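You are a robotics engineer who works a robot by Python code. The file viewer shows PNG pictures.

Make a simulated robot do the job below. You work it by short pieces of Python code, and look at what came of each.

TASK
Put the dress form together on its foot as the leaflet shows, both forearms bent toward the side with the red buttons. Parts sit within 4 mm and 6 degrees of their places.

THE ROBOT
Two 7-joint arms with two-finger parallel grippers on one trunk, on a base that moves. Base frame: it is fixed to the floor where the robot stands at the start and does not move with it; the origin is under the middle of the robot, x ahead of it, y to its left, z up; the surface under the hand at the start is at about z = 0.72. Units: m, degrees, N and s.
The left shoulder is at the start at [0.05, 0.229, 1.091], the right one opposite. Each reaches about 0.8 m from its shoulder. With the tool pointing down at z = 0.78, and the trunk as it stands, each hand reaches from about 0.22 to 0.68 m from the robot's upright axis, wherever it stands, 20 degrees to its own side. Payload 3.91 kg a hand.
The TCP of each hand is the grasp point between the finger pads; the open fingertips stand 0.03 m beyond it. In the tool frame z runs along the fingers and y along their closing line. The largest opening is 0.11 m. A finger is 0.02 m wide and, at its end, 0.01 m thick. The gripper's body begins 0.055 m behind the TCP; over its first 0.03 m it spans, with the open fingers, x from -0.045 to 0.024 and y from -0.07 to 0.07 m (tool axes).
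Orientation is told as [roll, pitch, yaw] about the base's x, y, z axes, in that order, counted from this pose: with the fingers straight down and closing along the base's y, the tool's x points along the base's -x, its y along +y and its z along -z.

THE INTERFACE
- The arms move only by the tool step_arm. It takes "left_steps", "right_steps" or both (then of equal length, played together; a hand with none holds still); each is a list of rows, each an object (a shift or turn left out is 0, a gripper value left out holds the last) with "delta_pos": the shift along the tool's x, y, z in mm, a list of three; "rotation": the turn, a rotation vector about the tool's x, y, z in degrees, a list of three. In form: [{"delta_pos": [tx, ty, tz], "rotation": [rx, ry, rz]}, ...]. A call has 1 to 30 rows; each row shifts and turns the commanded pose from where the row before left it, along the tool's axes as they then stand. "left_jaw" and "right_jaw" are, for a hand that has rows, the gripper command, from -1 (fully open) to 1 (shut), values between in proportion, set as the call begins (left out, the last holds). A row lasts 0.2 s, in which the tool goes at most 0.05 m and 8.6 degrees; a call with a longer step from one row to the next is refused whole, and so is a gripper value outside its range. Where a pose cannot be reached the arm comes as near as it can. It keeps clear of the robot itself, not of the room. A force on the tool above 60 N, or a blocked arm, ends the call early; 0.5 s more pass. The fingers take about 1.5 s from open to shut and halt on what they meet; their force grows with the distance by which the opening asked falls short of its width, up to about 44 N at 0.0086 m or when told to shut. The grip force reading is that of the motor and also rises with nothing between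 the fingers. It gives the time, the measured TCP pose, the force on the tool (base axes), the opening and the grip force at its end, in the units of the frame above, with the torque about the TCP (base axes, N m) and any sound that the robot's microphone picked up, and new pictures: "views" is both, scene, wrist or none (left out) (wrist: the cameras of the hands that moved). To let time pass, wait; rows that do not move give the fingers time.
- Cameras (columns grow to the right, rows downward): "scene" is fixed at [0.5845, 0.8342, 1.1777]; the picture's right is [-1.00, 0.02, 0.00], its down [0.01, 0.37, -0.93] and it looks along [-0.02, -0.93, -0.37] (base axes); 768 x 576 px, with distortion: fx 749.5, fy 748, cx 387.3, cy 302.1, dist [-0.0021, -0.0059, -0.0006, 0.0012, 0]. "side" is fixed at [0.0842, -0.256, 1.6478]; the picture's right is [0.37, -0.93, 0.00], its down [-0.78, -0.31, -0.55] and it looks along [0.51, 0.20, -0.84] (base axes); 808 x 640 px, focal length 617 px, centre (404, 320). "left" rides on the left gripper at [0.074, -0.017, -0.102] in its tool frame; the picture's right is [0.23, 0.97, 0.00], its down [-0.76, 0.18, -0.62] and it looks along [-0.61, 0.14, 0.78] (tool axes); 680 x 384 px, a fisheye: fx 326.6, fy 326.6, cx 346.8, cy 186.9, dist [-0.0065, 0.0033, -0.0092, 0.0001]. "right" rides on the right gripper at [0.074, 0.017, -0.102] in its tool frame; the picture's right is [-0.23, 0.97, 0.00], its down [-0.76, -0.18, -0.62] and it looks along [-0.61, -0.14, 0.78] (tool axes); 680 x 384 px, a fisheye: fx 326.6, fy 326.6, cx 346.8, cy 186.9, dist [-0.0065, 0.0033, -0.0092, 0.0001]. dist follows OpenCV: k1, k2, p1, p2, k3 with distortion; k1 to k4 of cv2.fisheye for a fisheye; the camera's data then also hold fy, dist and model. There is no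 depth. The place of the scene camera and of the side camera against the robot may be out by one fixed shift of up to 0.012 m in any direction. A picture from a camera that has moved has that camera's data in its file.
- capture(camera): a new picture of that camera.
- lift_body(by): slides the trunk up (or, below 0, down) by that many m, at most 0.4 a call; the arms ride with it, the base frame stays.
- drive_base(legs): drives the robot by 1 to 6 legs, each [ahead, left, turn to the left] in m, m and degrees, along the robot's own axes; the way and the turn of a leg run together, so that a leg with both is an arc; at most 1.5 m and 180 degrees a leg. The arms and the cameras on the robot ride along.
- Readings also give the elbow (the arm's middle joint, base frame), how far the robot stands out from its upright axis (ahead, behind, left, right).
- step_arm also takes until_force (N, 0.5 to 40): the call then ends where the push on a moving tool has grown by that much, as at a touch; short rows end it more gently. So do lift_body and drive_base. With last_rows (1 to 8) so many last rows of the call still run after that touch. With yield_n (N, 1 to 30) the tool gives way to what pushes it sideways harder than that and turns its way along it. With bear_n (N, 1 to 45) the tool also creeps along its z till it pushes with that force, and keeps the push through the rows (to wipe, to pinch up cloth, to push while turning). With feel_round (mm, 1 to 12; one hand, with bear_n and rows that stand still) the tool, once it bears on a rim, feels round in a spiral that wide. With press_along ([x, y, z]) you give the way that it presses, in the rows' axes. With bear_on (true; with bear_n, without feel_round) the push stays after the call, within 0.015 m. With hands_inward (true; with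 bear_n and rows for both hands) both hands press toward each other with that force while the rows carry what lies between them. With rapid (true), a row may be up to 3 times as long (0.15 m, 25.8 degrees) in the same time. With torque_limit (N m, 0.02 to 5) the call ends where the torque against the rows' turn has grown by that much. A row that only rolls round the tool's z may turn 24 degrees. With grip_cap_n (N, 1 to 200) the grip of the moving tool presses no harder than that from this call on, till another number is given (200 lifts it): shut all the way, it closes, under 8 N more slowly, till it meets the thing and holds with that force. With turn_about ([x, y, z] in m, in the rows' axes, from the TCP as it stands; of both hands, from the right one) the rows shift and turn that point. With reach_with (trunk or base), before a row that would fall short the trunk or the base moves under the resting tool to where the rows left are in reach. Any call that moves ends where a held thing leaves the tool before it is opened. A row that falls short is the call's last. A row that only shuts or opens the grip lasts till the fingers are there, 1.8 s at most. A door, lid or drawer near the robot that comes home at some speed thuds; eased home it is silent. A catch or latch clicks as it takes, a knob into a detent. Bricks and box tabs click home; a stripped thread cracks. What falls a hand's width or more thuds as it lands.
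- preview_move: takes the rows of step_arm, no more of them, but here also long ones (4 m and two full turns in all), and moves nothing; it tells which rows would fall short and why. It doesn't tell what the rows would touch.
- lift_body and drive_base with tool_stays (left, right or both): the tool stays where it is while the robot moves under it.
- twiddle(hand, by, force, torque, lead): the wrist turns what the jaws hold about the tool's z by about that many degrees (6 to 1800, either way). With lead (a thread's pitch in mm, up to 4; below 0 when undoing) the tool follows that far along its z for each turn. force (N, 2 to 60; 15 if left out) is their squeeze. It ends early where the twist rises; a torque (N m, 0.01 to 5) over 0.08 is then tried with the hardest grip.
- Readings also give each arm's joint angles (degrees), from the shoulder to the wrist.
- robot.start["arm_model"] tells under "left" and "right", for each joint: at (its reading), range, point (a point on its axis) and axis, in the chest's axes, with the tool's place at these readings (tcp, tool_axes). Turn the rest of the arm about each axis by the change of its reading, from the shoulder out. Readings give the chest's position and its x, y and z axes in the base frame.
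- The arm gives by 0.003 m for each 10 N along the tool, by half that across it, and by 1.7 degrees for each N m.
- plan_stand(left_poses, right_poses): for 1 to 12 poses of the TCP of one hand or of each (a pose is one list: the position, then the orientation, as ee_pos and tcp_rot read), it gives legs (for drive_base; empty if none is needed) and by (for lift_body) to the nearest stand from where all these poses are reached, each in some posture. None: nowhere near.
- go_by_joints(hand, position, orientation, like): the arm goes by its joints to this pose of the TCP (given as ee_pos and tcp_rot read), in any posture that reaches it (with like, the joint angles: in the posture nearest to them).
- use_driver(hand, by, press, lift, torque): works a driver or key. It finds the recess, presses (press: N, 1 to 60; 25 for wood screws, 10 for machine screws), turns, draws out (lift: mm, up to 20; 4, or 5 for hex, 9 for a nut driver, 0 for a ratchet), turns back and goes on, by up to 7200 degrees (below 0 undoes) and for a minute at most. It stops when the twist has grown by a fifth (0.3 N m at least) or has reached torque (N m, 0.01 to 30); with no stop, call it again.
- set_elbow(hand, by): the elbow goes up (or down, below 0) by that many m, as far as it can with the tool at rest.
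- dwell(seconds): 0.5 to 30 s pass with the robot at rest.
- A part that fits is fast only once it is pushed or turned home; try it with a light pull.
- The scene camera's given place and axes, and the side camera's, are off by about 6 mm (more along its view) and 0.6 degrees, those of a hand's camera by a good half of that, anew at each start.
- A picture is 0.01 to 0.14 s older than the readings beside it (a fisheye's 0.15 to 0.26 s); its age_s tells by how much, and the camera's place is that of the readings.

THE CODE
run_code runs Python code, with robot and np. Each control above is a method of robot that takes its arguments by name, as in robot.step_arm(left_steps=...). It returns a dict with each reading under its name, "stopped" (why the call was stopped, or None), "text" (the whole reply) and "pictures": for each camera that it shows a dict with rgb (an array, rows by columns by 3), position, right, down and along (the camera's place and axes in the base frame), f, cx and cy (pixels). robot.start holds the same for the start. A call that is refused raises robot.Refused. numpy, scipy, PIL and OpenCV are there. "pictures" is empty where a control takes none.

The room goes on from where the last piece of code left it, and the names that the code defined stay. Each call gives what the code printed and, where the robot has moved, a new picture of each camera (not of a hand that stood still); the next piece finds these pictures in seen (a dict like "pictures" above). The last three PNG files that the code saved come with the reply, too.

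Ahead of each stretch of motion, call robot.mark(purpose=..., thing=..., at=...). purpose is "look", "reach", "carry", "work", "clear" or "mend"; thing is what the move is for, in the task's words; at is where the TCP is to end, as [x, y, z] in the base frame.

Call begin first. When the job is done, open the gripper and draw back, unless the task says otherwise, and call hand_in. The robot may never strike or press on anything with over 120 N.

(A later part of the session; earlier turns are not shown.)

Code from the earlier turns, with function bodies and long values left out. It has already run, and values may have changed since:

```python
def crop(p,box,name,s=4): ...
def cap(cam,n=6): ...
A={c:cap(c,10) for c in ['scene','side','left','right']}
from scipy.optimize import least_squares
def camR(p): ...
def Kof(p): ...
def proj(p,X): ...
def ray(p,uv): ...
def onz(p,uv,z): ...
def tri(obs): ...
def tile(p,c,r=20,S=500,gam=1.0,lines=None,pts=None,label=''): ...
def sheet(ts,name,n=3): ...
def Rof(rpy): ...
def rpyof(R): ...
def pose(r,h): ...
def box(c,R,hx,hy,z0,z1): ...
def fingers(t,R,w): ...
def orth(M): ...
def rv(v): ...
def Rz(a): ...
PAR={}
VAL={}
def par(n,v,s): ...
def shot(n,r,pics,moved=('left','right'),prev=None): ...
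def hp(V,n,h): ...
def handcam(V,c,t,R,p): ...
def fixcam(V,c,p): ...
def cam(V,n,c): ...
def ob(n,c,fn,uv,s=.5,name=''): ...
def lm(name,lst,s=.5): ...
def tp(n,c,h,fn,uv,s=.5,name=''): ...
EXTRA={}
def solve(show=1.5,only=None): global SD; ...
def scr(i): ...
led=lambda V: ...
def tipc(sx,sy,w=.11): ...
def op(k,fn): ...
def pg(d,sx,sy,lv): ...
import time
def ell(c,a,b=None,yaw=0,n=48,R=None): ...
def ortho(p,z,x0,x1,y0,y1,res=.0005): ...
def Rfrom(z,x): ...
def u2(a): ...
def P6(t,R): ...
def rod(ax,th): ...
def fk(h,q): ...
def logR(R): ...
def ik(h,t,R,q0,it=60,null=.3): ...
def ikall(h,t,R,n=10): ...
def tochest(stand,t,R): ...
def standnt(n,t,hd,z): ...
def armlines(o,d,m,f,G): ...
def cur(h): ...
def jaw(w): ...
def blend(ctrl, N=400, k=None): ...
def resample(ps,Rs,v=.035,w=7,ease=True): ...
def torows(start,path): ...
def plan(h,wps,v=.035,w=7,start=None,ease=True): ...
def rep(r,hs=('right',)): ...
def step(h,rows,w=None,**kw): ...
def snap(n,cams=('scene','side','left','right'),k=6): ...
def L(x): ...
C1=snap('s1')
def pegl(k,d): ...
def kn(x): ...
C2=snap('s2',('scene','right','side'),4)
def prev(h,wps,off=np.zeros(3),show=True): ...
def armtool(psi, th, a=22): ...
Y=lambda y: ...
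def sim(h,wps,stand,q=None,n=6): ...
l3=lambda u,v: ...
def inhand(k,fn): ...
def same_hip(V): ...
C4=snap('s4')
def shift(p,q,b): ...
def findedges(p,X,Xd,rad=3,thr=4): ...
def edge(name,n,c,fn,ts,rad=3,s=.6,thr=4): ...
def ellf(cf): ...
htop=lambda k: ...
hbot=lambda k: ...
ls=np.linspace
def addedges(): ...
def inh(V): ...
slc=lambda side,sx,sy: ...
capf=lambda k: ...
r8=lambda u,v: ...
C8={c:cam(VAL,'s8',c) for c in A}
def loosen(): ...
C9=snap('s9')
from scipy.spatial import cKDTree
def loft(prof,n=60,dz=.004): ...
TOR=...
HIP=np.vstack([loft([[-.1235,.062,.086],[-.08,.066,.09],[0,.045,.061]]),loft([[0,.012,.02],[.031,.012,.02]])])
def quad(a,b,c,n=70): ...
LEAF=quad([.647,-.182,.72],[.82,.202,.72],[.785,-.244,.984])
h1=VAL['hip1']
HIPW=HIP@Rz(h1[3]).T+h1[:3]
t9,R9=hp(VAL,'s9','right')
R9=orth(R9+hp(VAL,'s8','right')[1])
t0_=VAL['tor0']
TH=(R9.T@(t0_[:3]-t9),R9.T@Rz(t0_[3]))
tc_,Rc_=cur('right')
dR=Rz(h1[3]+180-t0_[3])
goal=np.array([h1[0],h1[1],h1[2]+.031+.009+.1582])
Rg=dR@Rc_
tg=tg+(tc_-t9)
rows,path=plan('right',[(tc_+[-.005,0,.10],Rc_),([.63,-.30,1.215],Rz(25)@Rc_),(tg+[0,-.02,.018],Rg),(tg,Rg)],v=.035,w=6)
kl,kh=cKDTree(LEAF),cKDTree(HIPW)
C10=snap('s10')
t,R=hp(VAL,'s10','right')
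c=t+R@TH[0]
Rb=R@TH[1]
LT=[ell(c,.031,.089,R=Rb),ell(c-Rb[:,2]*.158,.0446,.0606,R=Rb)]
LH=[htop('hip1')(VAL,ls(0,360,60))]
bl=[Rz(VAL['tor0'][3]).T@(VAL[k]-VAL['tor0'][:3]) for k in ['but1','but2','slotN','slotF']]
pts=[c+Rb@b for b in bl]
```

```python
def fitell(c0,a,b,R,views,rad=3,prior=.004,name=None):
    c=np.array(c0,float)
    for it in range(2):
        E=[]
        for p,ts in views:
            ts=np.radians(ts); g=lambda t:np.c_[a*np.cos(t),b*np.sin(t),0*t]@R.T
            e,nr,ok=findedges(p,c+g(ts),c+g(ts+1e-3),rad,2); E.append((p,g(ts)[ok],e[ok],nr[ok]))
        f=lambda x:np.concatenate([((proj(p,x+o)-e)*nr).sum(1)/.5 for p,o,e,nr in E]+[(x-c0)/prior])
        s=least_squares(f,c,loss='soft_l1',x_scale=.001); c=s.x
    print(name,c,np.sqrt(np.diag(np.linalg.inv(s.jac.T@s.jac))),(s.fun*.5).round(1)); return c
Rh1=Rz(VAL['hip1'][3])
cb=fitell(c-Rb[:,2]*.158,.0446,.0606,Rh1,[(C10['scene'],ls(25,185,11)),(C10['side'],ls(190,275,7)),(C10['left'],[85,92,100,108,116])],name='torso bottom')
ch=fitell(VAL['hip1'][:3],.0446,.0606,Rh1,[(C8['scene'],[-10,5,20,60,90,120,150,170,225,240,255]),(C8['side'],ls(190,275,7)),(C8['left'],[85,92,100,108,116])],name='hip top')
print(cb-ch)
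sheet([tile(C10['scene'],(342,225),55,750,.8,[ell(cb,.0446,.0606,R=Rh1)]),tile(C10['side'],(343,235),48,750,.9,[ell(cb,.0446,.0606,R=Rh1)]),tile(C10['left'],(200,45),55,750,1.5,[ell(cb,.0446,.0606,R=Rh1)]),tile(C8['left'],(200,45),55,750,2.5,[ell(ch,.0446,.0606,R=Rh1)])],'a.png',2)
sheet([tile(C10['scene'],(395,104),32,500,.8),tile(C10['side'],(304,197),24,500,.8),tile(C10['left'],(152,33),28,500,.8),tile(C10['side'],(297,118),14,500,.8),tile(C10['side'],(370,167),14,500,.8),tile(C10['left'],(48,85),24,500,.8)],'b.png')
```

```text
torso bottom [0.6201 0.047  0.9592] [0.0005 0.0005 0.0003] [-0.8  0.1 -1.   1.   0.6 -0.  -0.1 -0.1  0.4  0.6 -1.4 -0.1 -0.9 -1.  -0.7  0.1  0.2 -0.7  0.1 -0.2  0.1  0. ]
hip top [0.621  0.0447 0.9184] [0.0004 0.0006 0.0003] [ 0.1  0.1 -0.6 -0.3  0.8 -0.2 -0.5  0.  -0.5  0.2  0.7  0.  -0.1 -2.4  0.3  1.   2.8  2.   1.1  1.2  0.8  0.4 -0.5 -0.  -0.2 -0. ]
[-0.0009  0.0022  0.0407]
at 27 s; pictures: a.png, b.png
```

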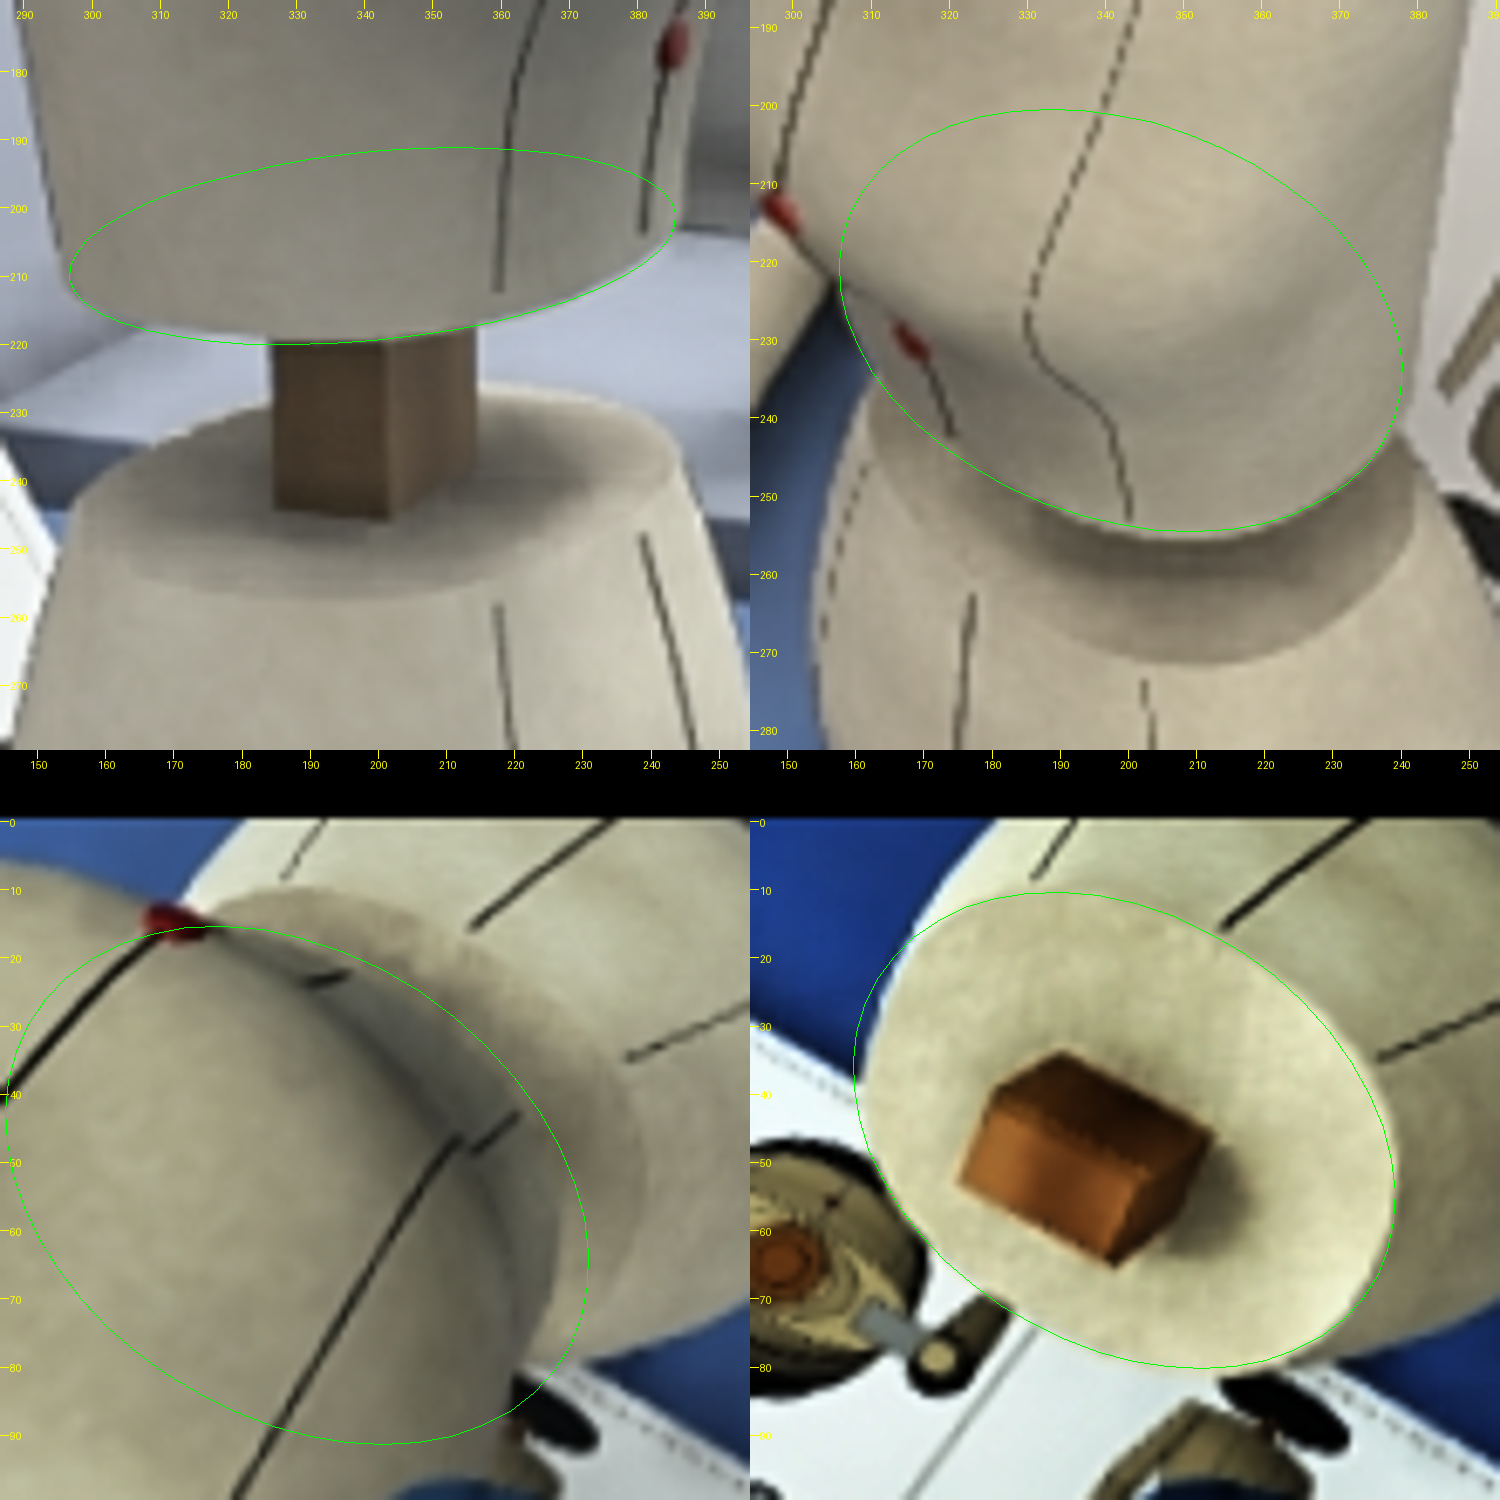

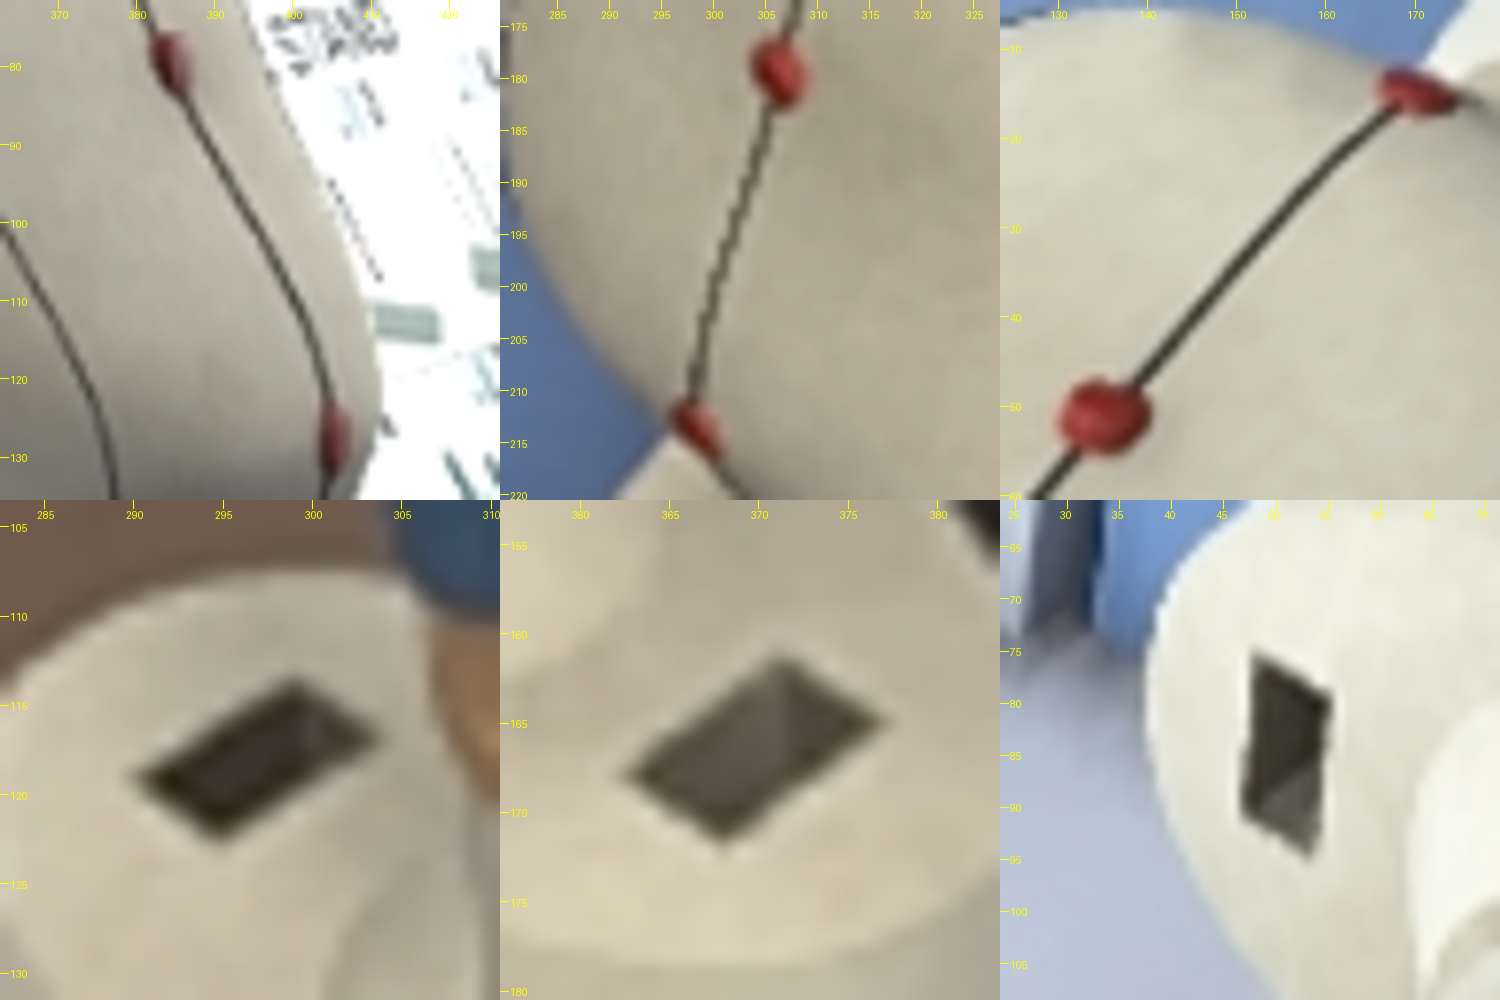

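```python
def pose6(V,k): v=V[k]; return v[:3],rv([v[4],v[5],0])@Rz(v[3])
def op6(k,fn):
    def g(V): t,R=pose6(V,k); return t+R@np.array(fn(V),float)
    return g
loc=lambda nme:(lambda V:Rz(V['tor0'][3]).T@(V[nme]-V['tor0'][:3]))
par('tor10',[.621,.045,1.118,158.6,0,0],[.004,.004,.004,2,1,1])
for cc,nme,uv,s in [('scene','but1',(384.5,79.7),.6),('scene','but2',(405.2,127.8),.6),('side','but1',(306.3,179.6),.5),('side','but2',(298.2,213.6),.6),('left','but1',(135.1,51.2),.8),('left','but2',(170,14.8),.8),
   ('side','slotF',(296.8,118.1),.4),('side','slotN',(369.7,166.5),.4),('left','slotN',(51,84.9),.7),('right','slotN',(251,53.8),.7),('right','slotF',(433.5,138.5),.7),('right','but1',(382,20.3),1)]:
    ob('s10',cc,op6('tor10',loc(nme)),uv,s,nme)
lm('slotN',[('s9','right',(251,53.5))],.8);lm('slotF',[('s9','right',(433.6,138))],.8);lm('but1',[('s9','right',(382.1,20.2))],1)
for sx,sy,uv in [(1,1,(47.8,74.5)),(1,-1,(55.7,79)),(-1,-1,(53.7,95.6)),(-1,1,(46.4,91))]: ob('s10','left',op6('tor10',slc(1,sx,sy)),uv,1,'slotc')
def tie(a,b,h):
    def g(V):
        t1,R1=hp(V,a,h);t2,R2=hp(V,b,h); return np.r_[(t1-t2)/.0003,np.degrees(logR(R1@R2.T))/.04]
    EXTRA[f'tie{a}{b}{h}']=g
print(shift(C8['left'],C10['left'],(310,0,410,130)),shift(C4['left'],C10['left'],(310,0,410,130)))
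tie('s8','s10','left');tie('s4','s10','left')
for sx,sy,lv,uv in [(-1,-1,0,(225,19)),(-1,1,0,(238,26.3)),(-1,-1,1,(217.3,22.8)),(1,-1,1,(212.8,31.5)),(1,1,1,(227.5,39)),(-1,1,1,(231.7,30.3))]:
    ob('s4','left',op('foot',pg('fpeg',sx,sy,lv)),uv,.7,f'fpeg{sx}{sy}{lv}')
lm('lbl',[('s4','left',(300.5,126.7))],.8)
t0=time.time();solve(1.8);print(time.time()-t0)
for k in ['hip1','tor0','tor10','td','tz','s10_right','s10_left']: print(k,VAL[k],SD[k])
c,Rb=pose6(VAL,'tor10'); Ht=VAL['tor0'][2]-VAL['tz'][0]; cb=c-Rb[:,2]*Ht; print(Ht,cb,cb-VAL['hip1'][:3])
C10={c_:cam(VAL,'s10',c_) for c_ in A}; LL=[ell(cb,.0448,.0598,R=Rb),ell(VAL['hip1'][:3],.0448,.0598,VAL['hip1'][3])]
sheet([tile(C10['scene'],(342,225),55,600,.8,LL),tile(C10['side'],(343,235),48,600,.9,LL),tile(C10['left'],(200,45),55,600,1.5,LL)],'a.png',3)
```

```text
(array([ 0.0117, -0.1408]), 0.9838930672798821) (array([ 0.0074, -0.2196]), 0.9752257935489811)
cost 210.89242152646207 n 535
 res s8 scene righttip [ 0.3 -1.5]
5.935228109359741
hip1 [  0.6209   0.0467   0.9186 -21.6897] [0.0005 0.0005 0.0012 0.5768]
tor0 [ 0.706  -0.3795  0.8777 85.1057] [0.0006 0.0006 0.0013 0.2133]
tor10 [  0.6192   0.0442   1.1196 158.5692  -0.3235  -0.2624] [0.0006 0.0005 0.0012 0.2841 0.4077 0.5329]
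td [0.0658 0.0487 0.026  0.0779 0.0081 0.0051] [0.0003 0.0009 0.0003 0.0009 0.0002 0.0002]
tz [0.7197] [0.0013]
s10_right [-0.0006 -0.0007  0.0006 -0.0215  0.0272 -0.0094] [0.0006 0.0006 0.0007 0.1534 0.1553 0.1484]
s10_left [-0.0002  0.0003 -0.0002  0.0349  0.0055 -0.0287] [0.0005 0.0005 0.0005 0.0792 0.0822 0.0866]
0.15801784534898355 [0.6199 0.0433 0.9616] [-0.0009 -0.0034  0.043 ]
at 27 s; pictures: a.png
```

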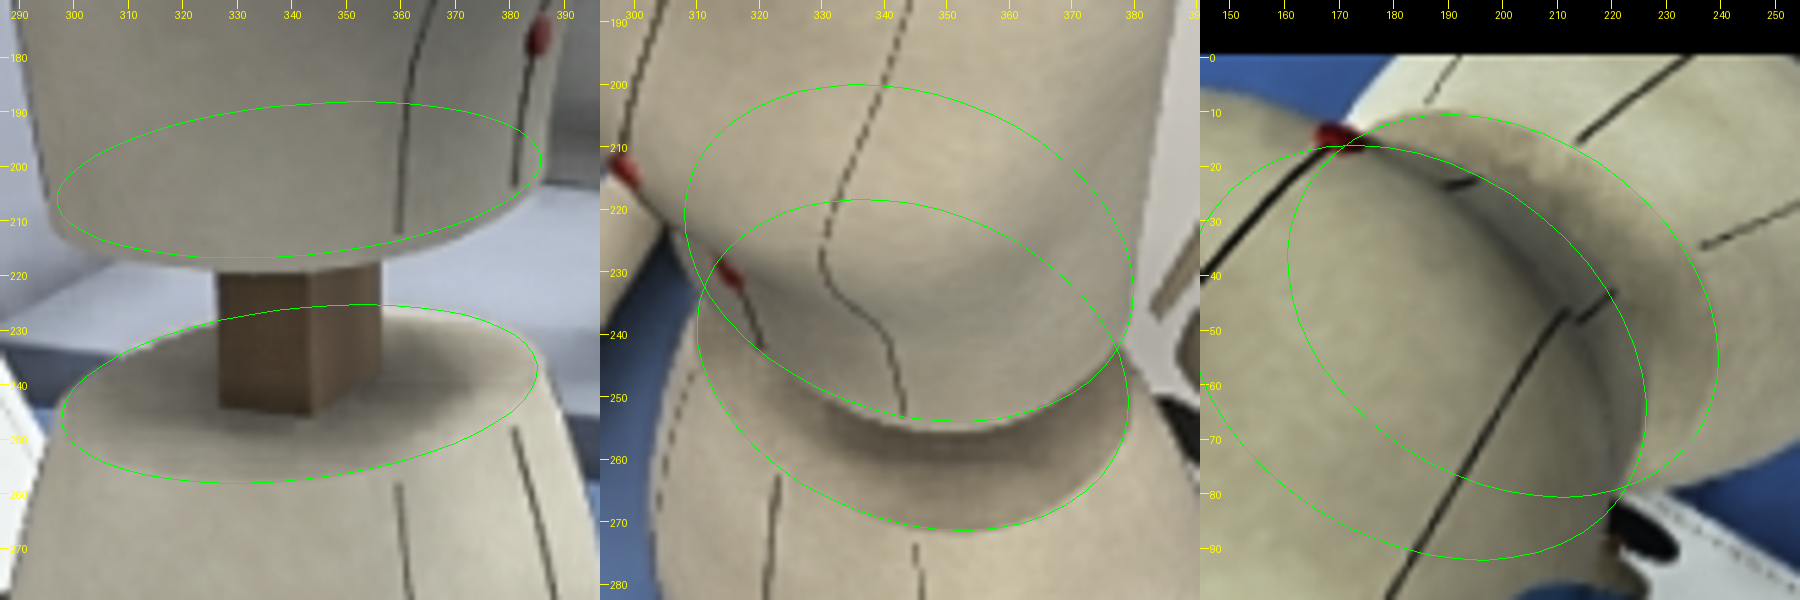

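```python
def rel(h,ds):
    t,R=cur(h); return [{'delta_pos':L(R.T@np.array(d,float))} for d in ds]
r=step('right',rel('right',[[.6,2.9,-4]]+[[0,0,-5.5]]*8),until_force=10)
C11=snap('s11'); loosen()
print(hp(VAL,'s11','right')[0]-hp(VAL,'s10','right')[0])
for b in [(235,35,268,72),(372,10,392,32),(418,122,450,155)]: print(shift(C10['right'],C11['right'],b))
print(shift(C8['scene'],C11['scene'],(270,330,425,445)))
sheet([tile(C11['scene'],(342,235),55,600,.8),tile(C11['side'],(343,245),48,600,.9),tile(C11['left'],(200,45),55,600,1.5)],'a.png',3)
```

```text
t 29.9 stopped stopped in row 9 (right hand): the force on the tool changed by as much as was asked; the commanded pose now lies on the row's line, as far along as the tool got chest [0.1206, 0.0473, 1.2462]
right [0.6193, 0.0472, 1.163] [0.3, -0.2, 18.7] F [0.0, -0.5, -2.4] T [0.0, -0.07, -0.02] w 0.0288 44.3 q [102.0, 9.4, -87.7, 72.8, -79.7, 97.2, -134.3]
["right joints allow a turn about the tool's z of: [330.0, -30.0]", 'stops so far: 1', "stopped in row 9 (right hand): the force on the tool changed by as much as was asked; the commanded pose now lies on the row's line, as far along as the tool got"]
[-0.0005  0.0024 -0.0405]
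(array([-0.0339, -0.0095]), 0.9989225733934117)
(array([-0.0473, -0.0054]), 0.9956351488134637)
(array([-0.0455, -0.1067]), 0.9986594009838716)
(array([-0.0115,  0.0175]), 0.994933800053561)
at 30 s; pictures: scene, right, side, a.png
```

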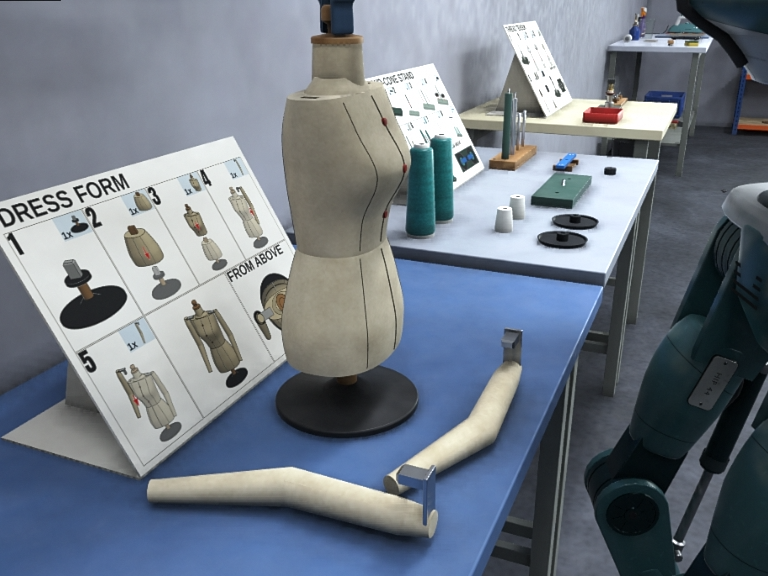

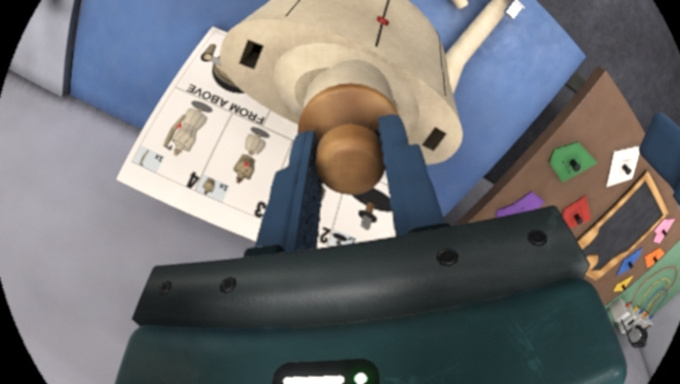

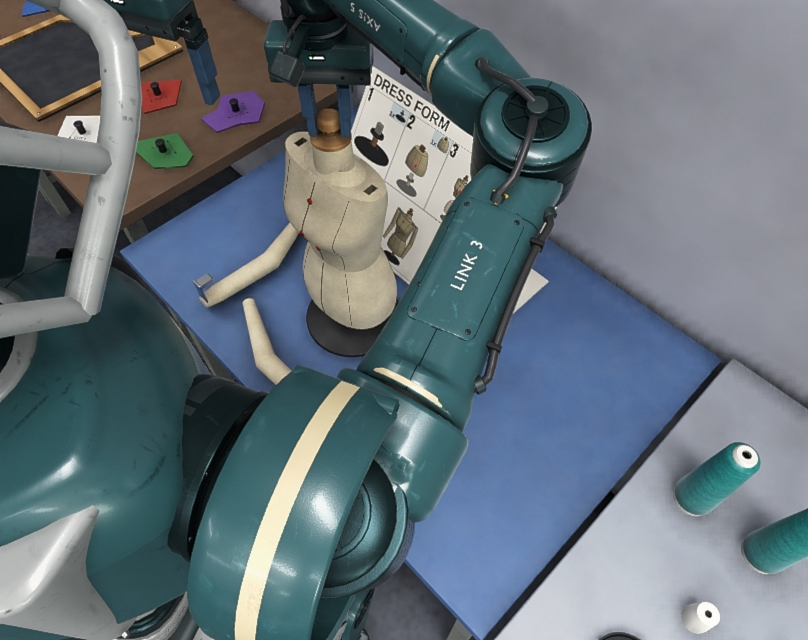

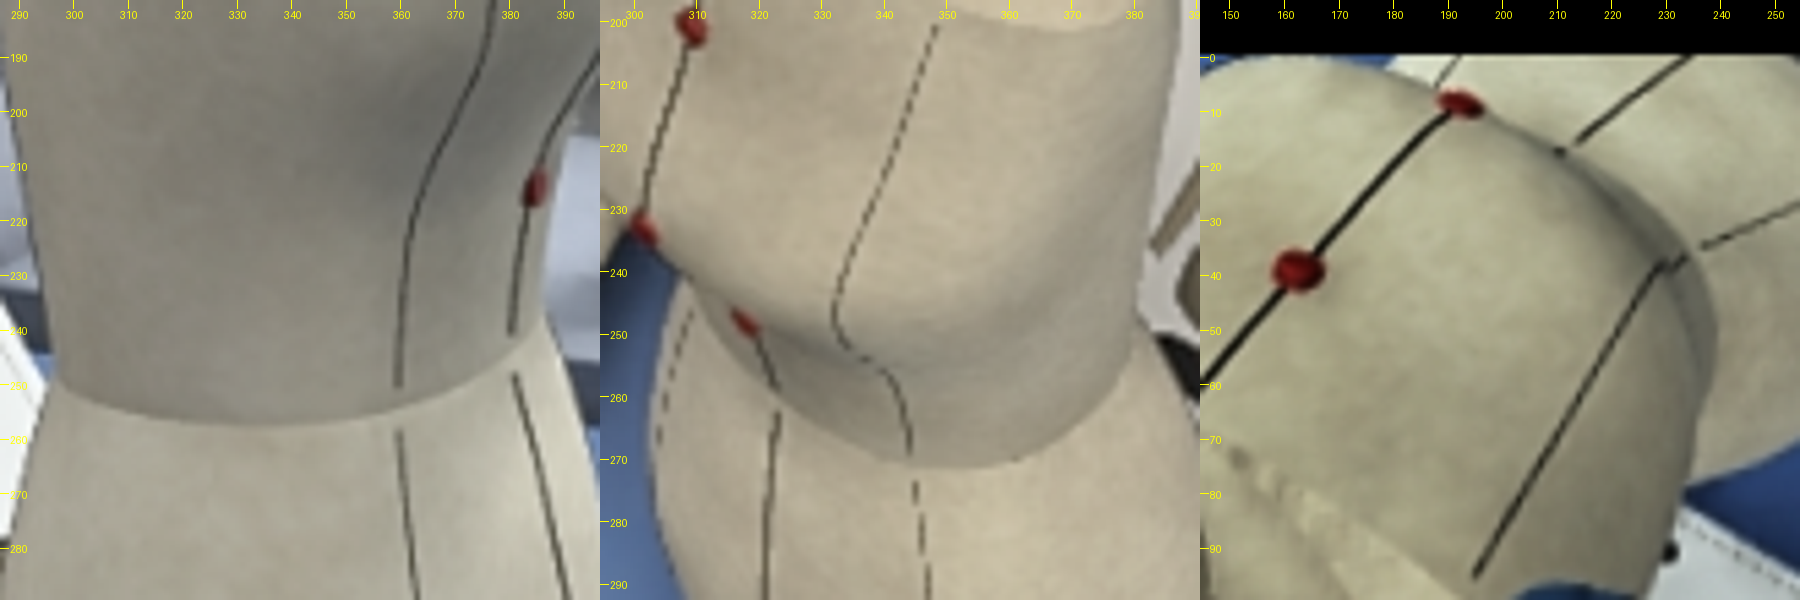

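```python
par('tor1',[.6205,.0467,1.079,158.5,0,0],[.002,.002,.004,1,.3,.3])
pts=[op6('tor1',loc(k))(VAL) for k in ['but1','but2','slotN','slotF']]
ts=[]
for cc,i,r_ in [('scene',0,12),('scene',1,12),('scene',3,16),('side',0,12),('side',2,12),('side',3,12),('left',0,14),('left',2,16),('left',3,20)]:
    ts.append(tile(C11[cc],proj(C11[cc],pts[i])[0],r_,450,.8,pts=pts,label=f'{cc}{i}'))
sheet(ts,'a.png')
C={c_:cam(VAL,'s0',c_) for c_ in A}
sheet([tile(C['scene'],(420,502),42,750,.8),tile(C11['right'],(512,12),20,750,1),tile(C11['left'],(388,14),22,750,1),tile(C['scene'],(155,490),20,750,.8)],'b.png',2)
sheet([tile(C1['right'],(642,28),38,750,1),tile(C2['right'],(648,40),38,750,1),tile(C['scene'],(395,484),20,750,.8),tile(C['scene'],(510,355),32,750,.8)],'c.png',2)
```

```text
at 30 s; pictures: a.png, b.png, c.png
```

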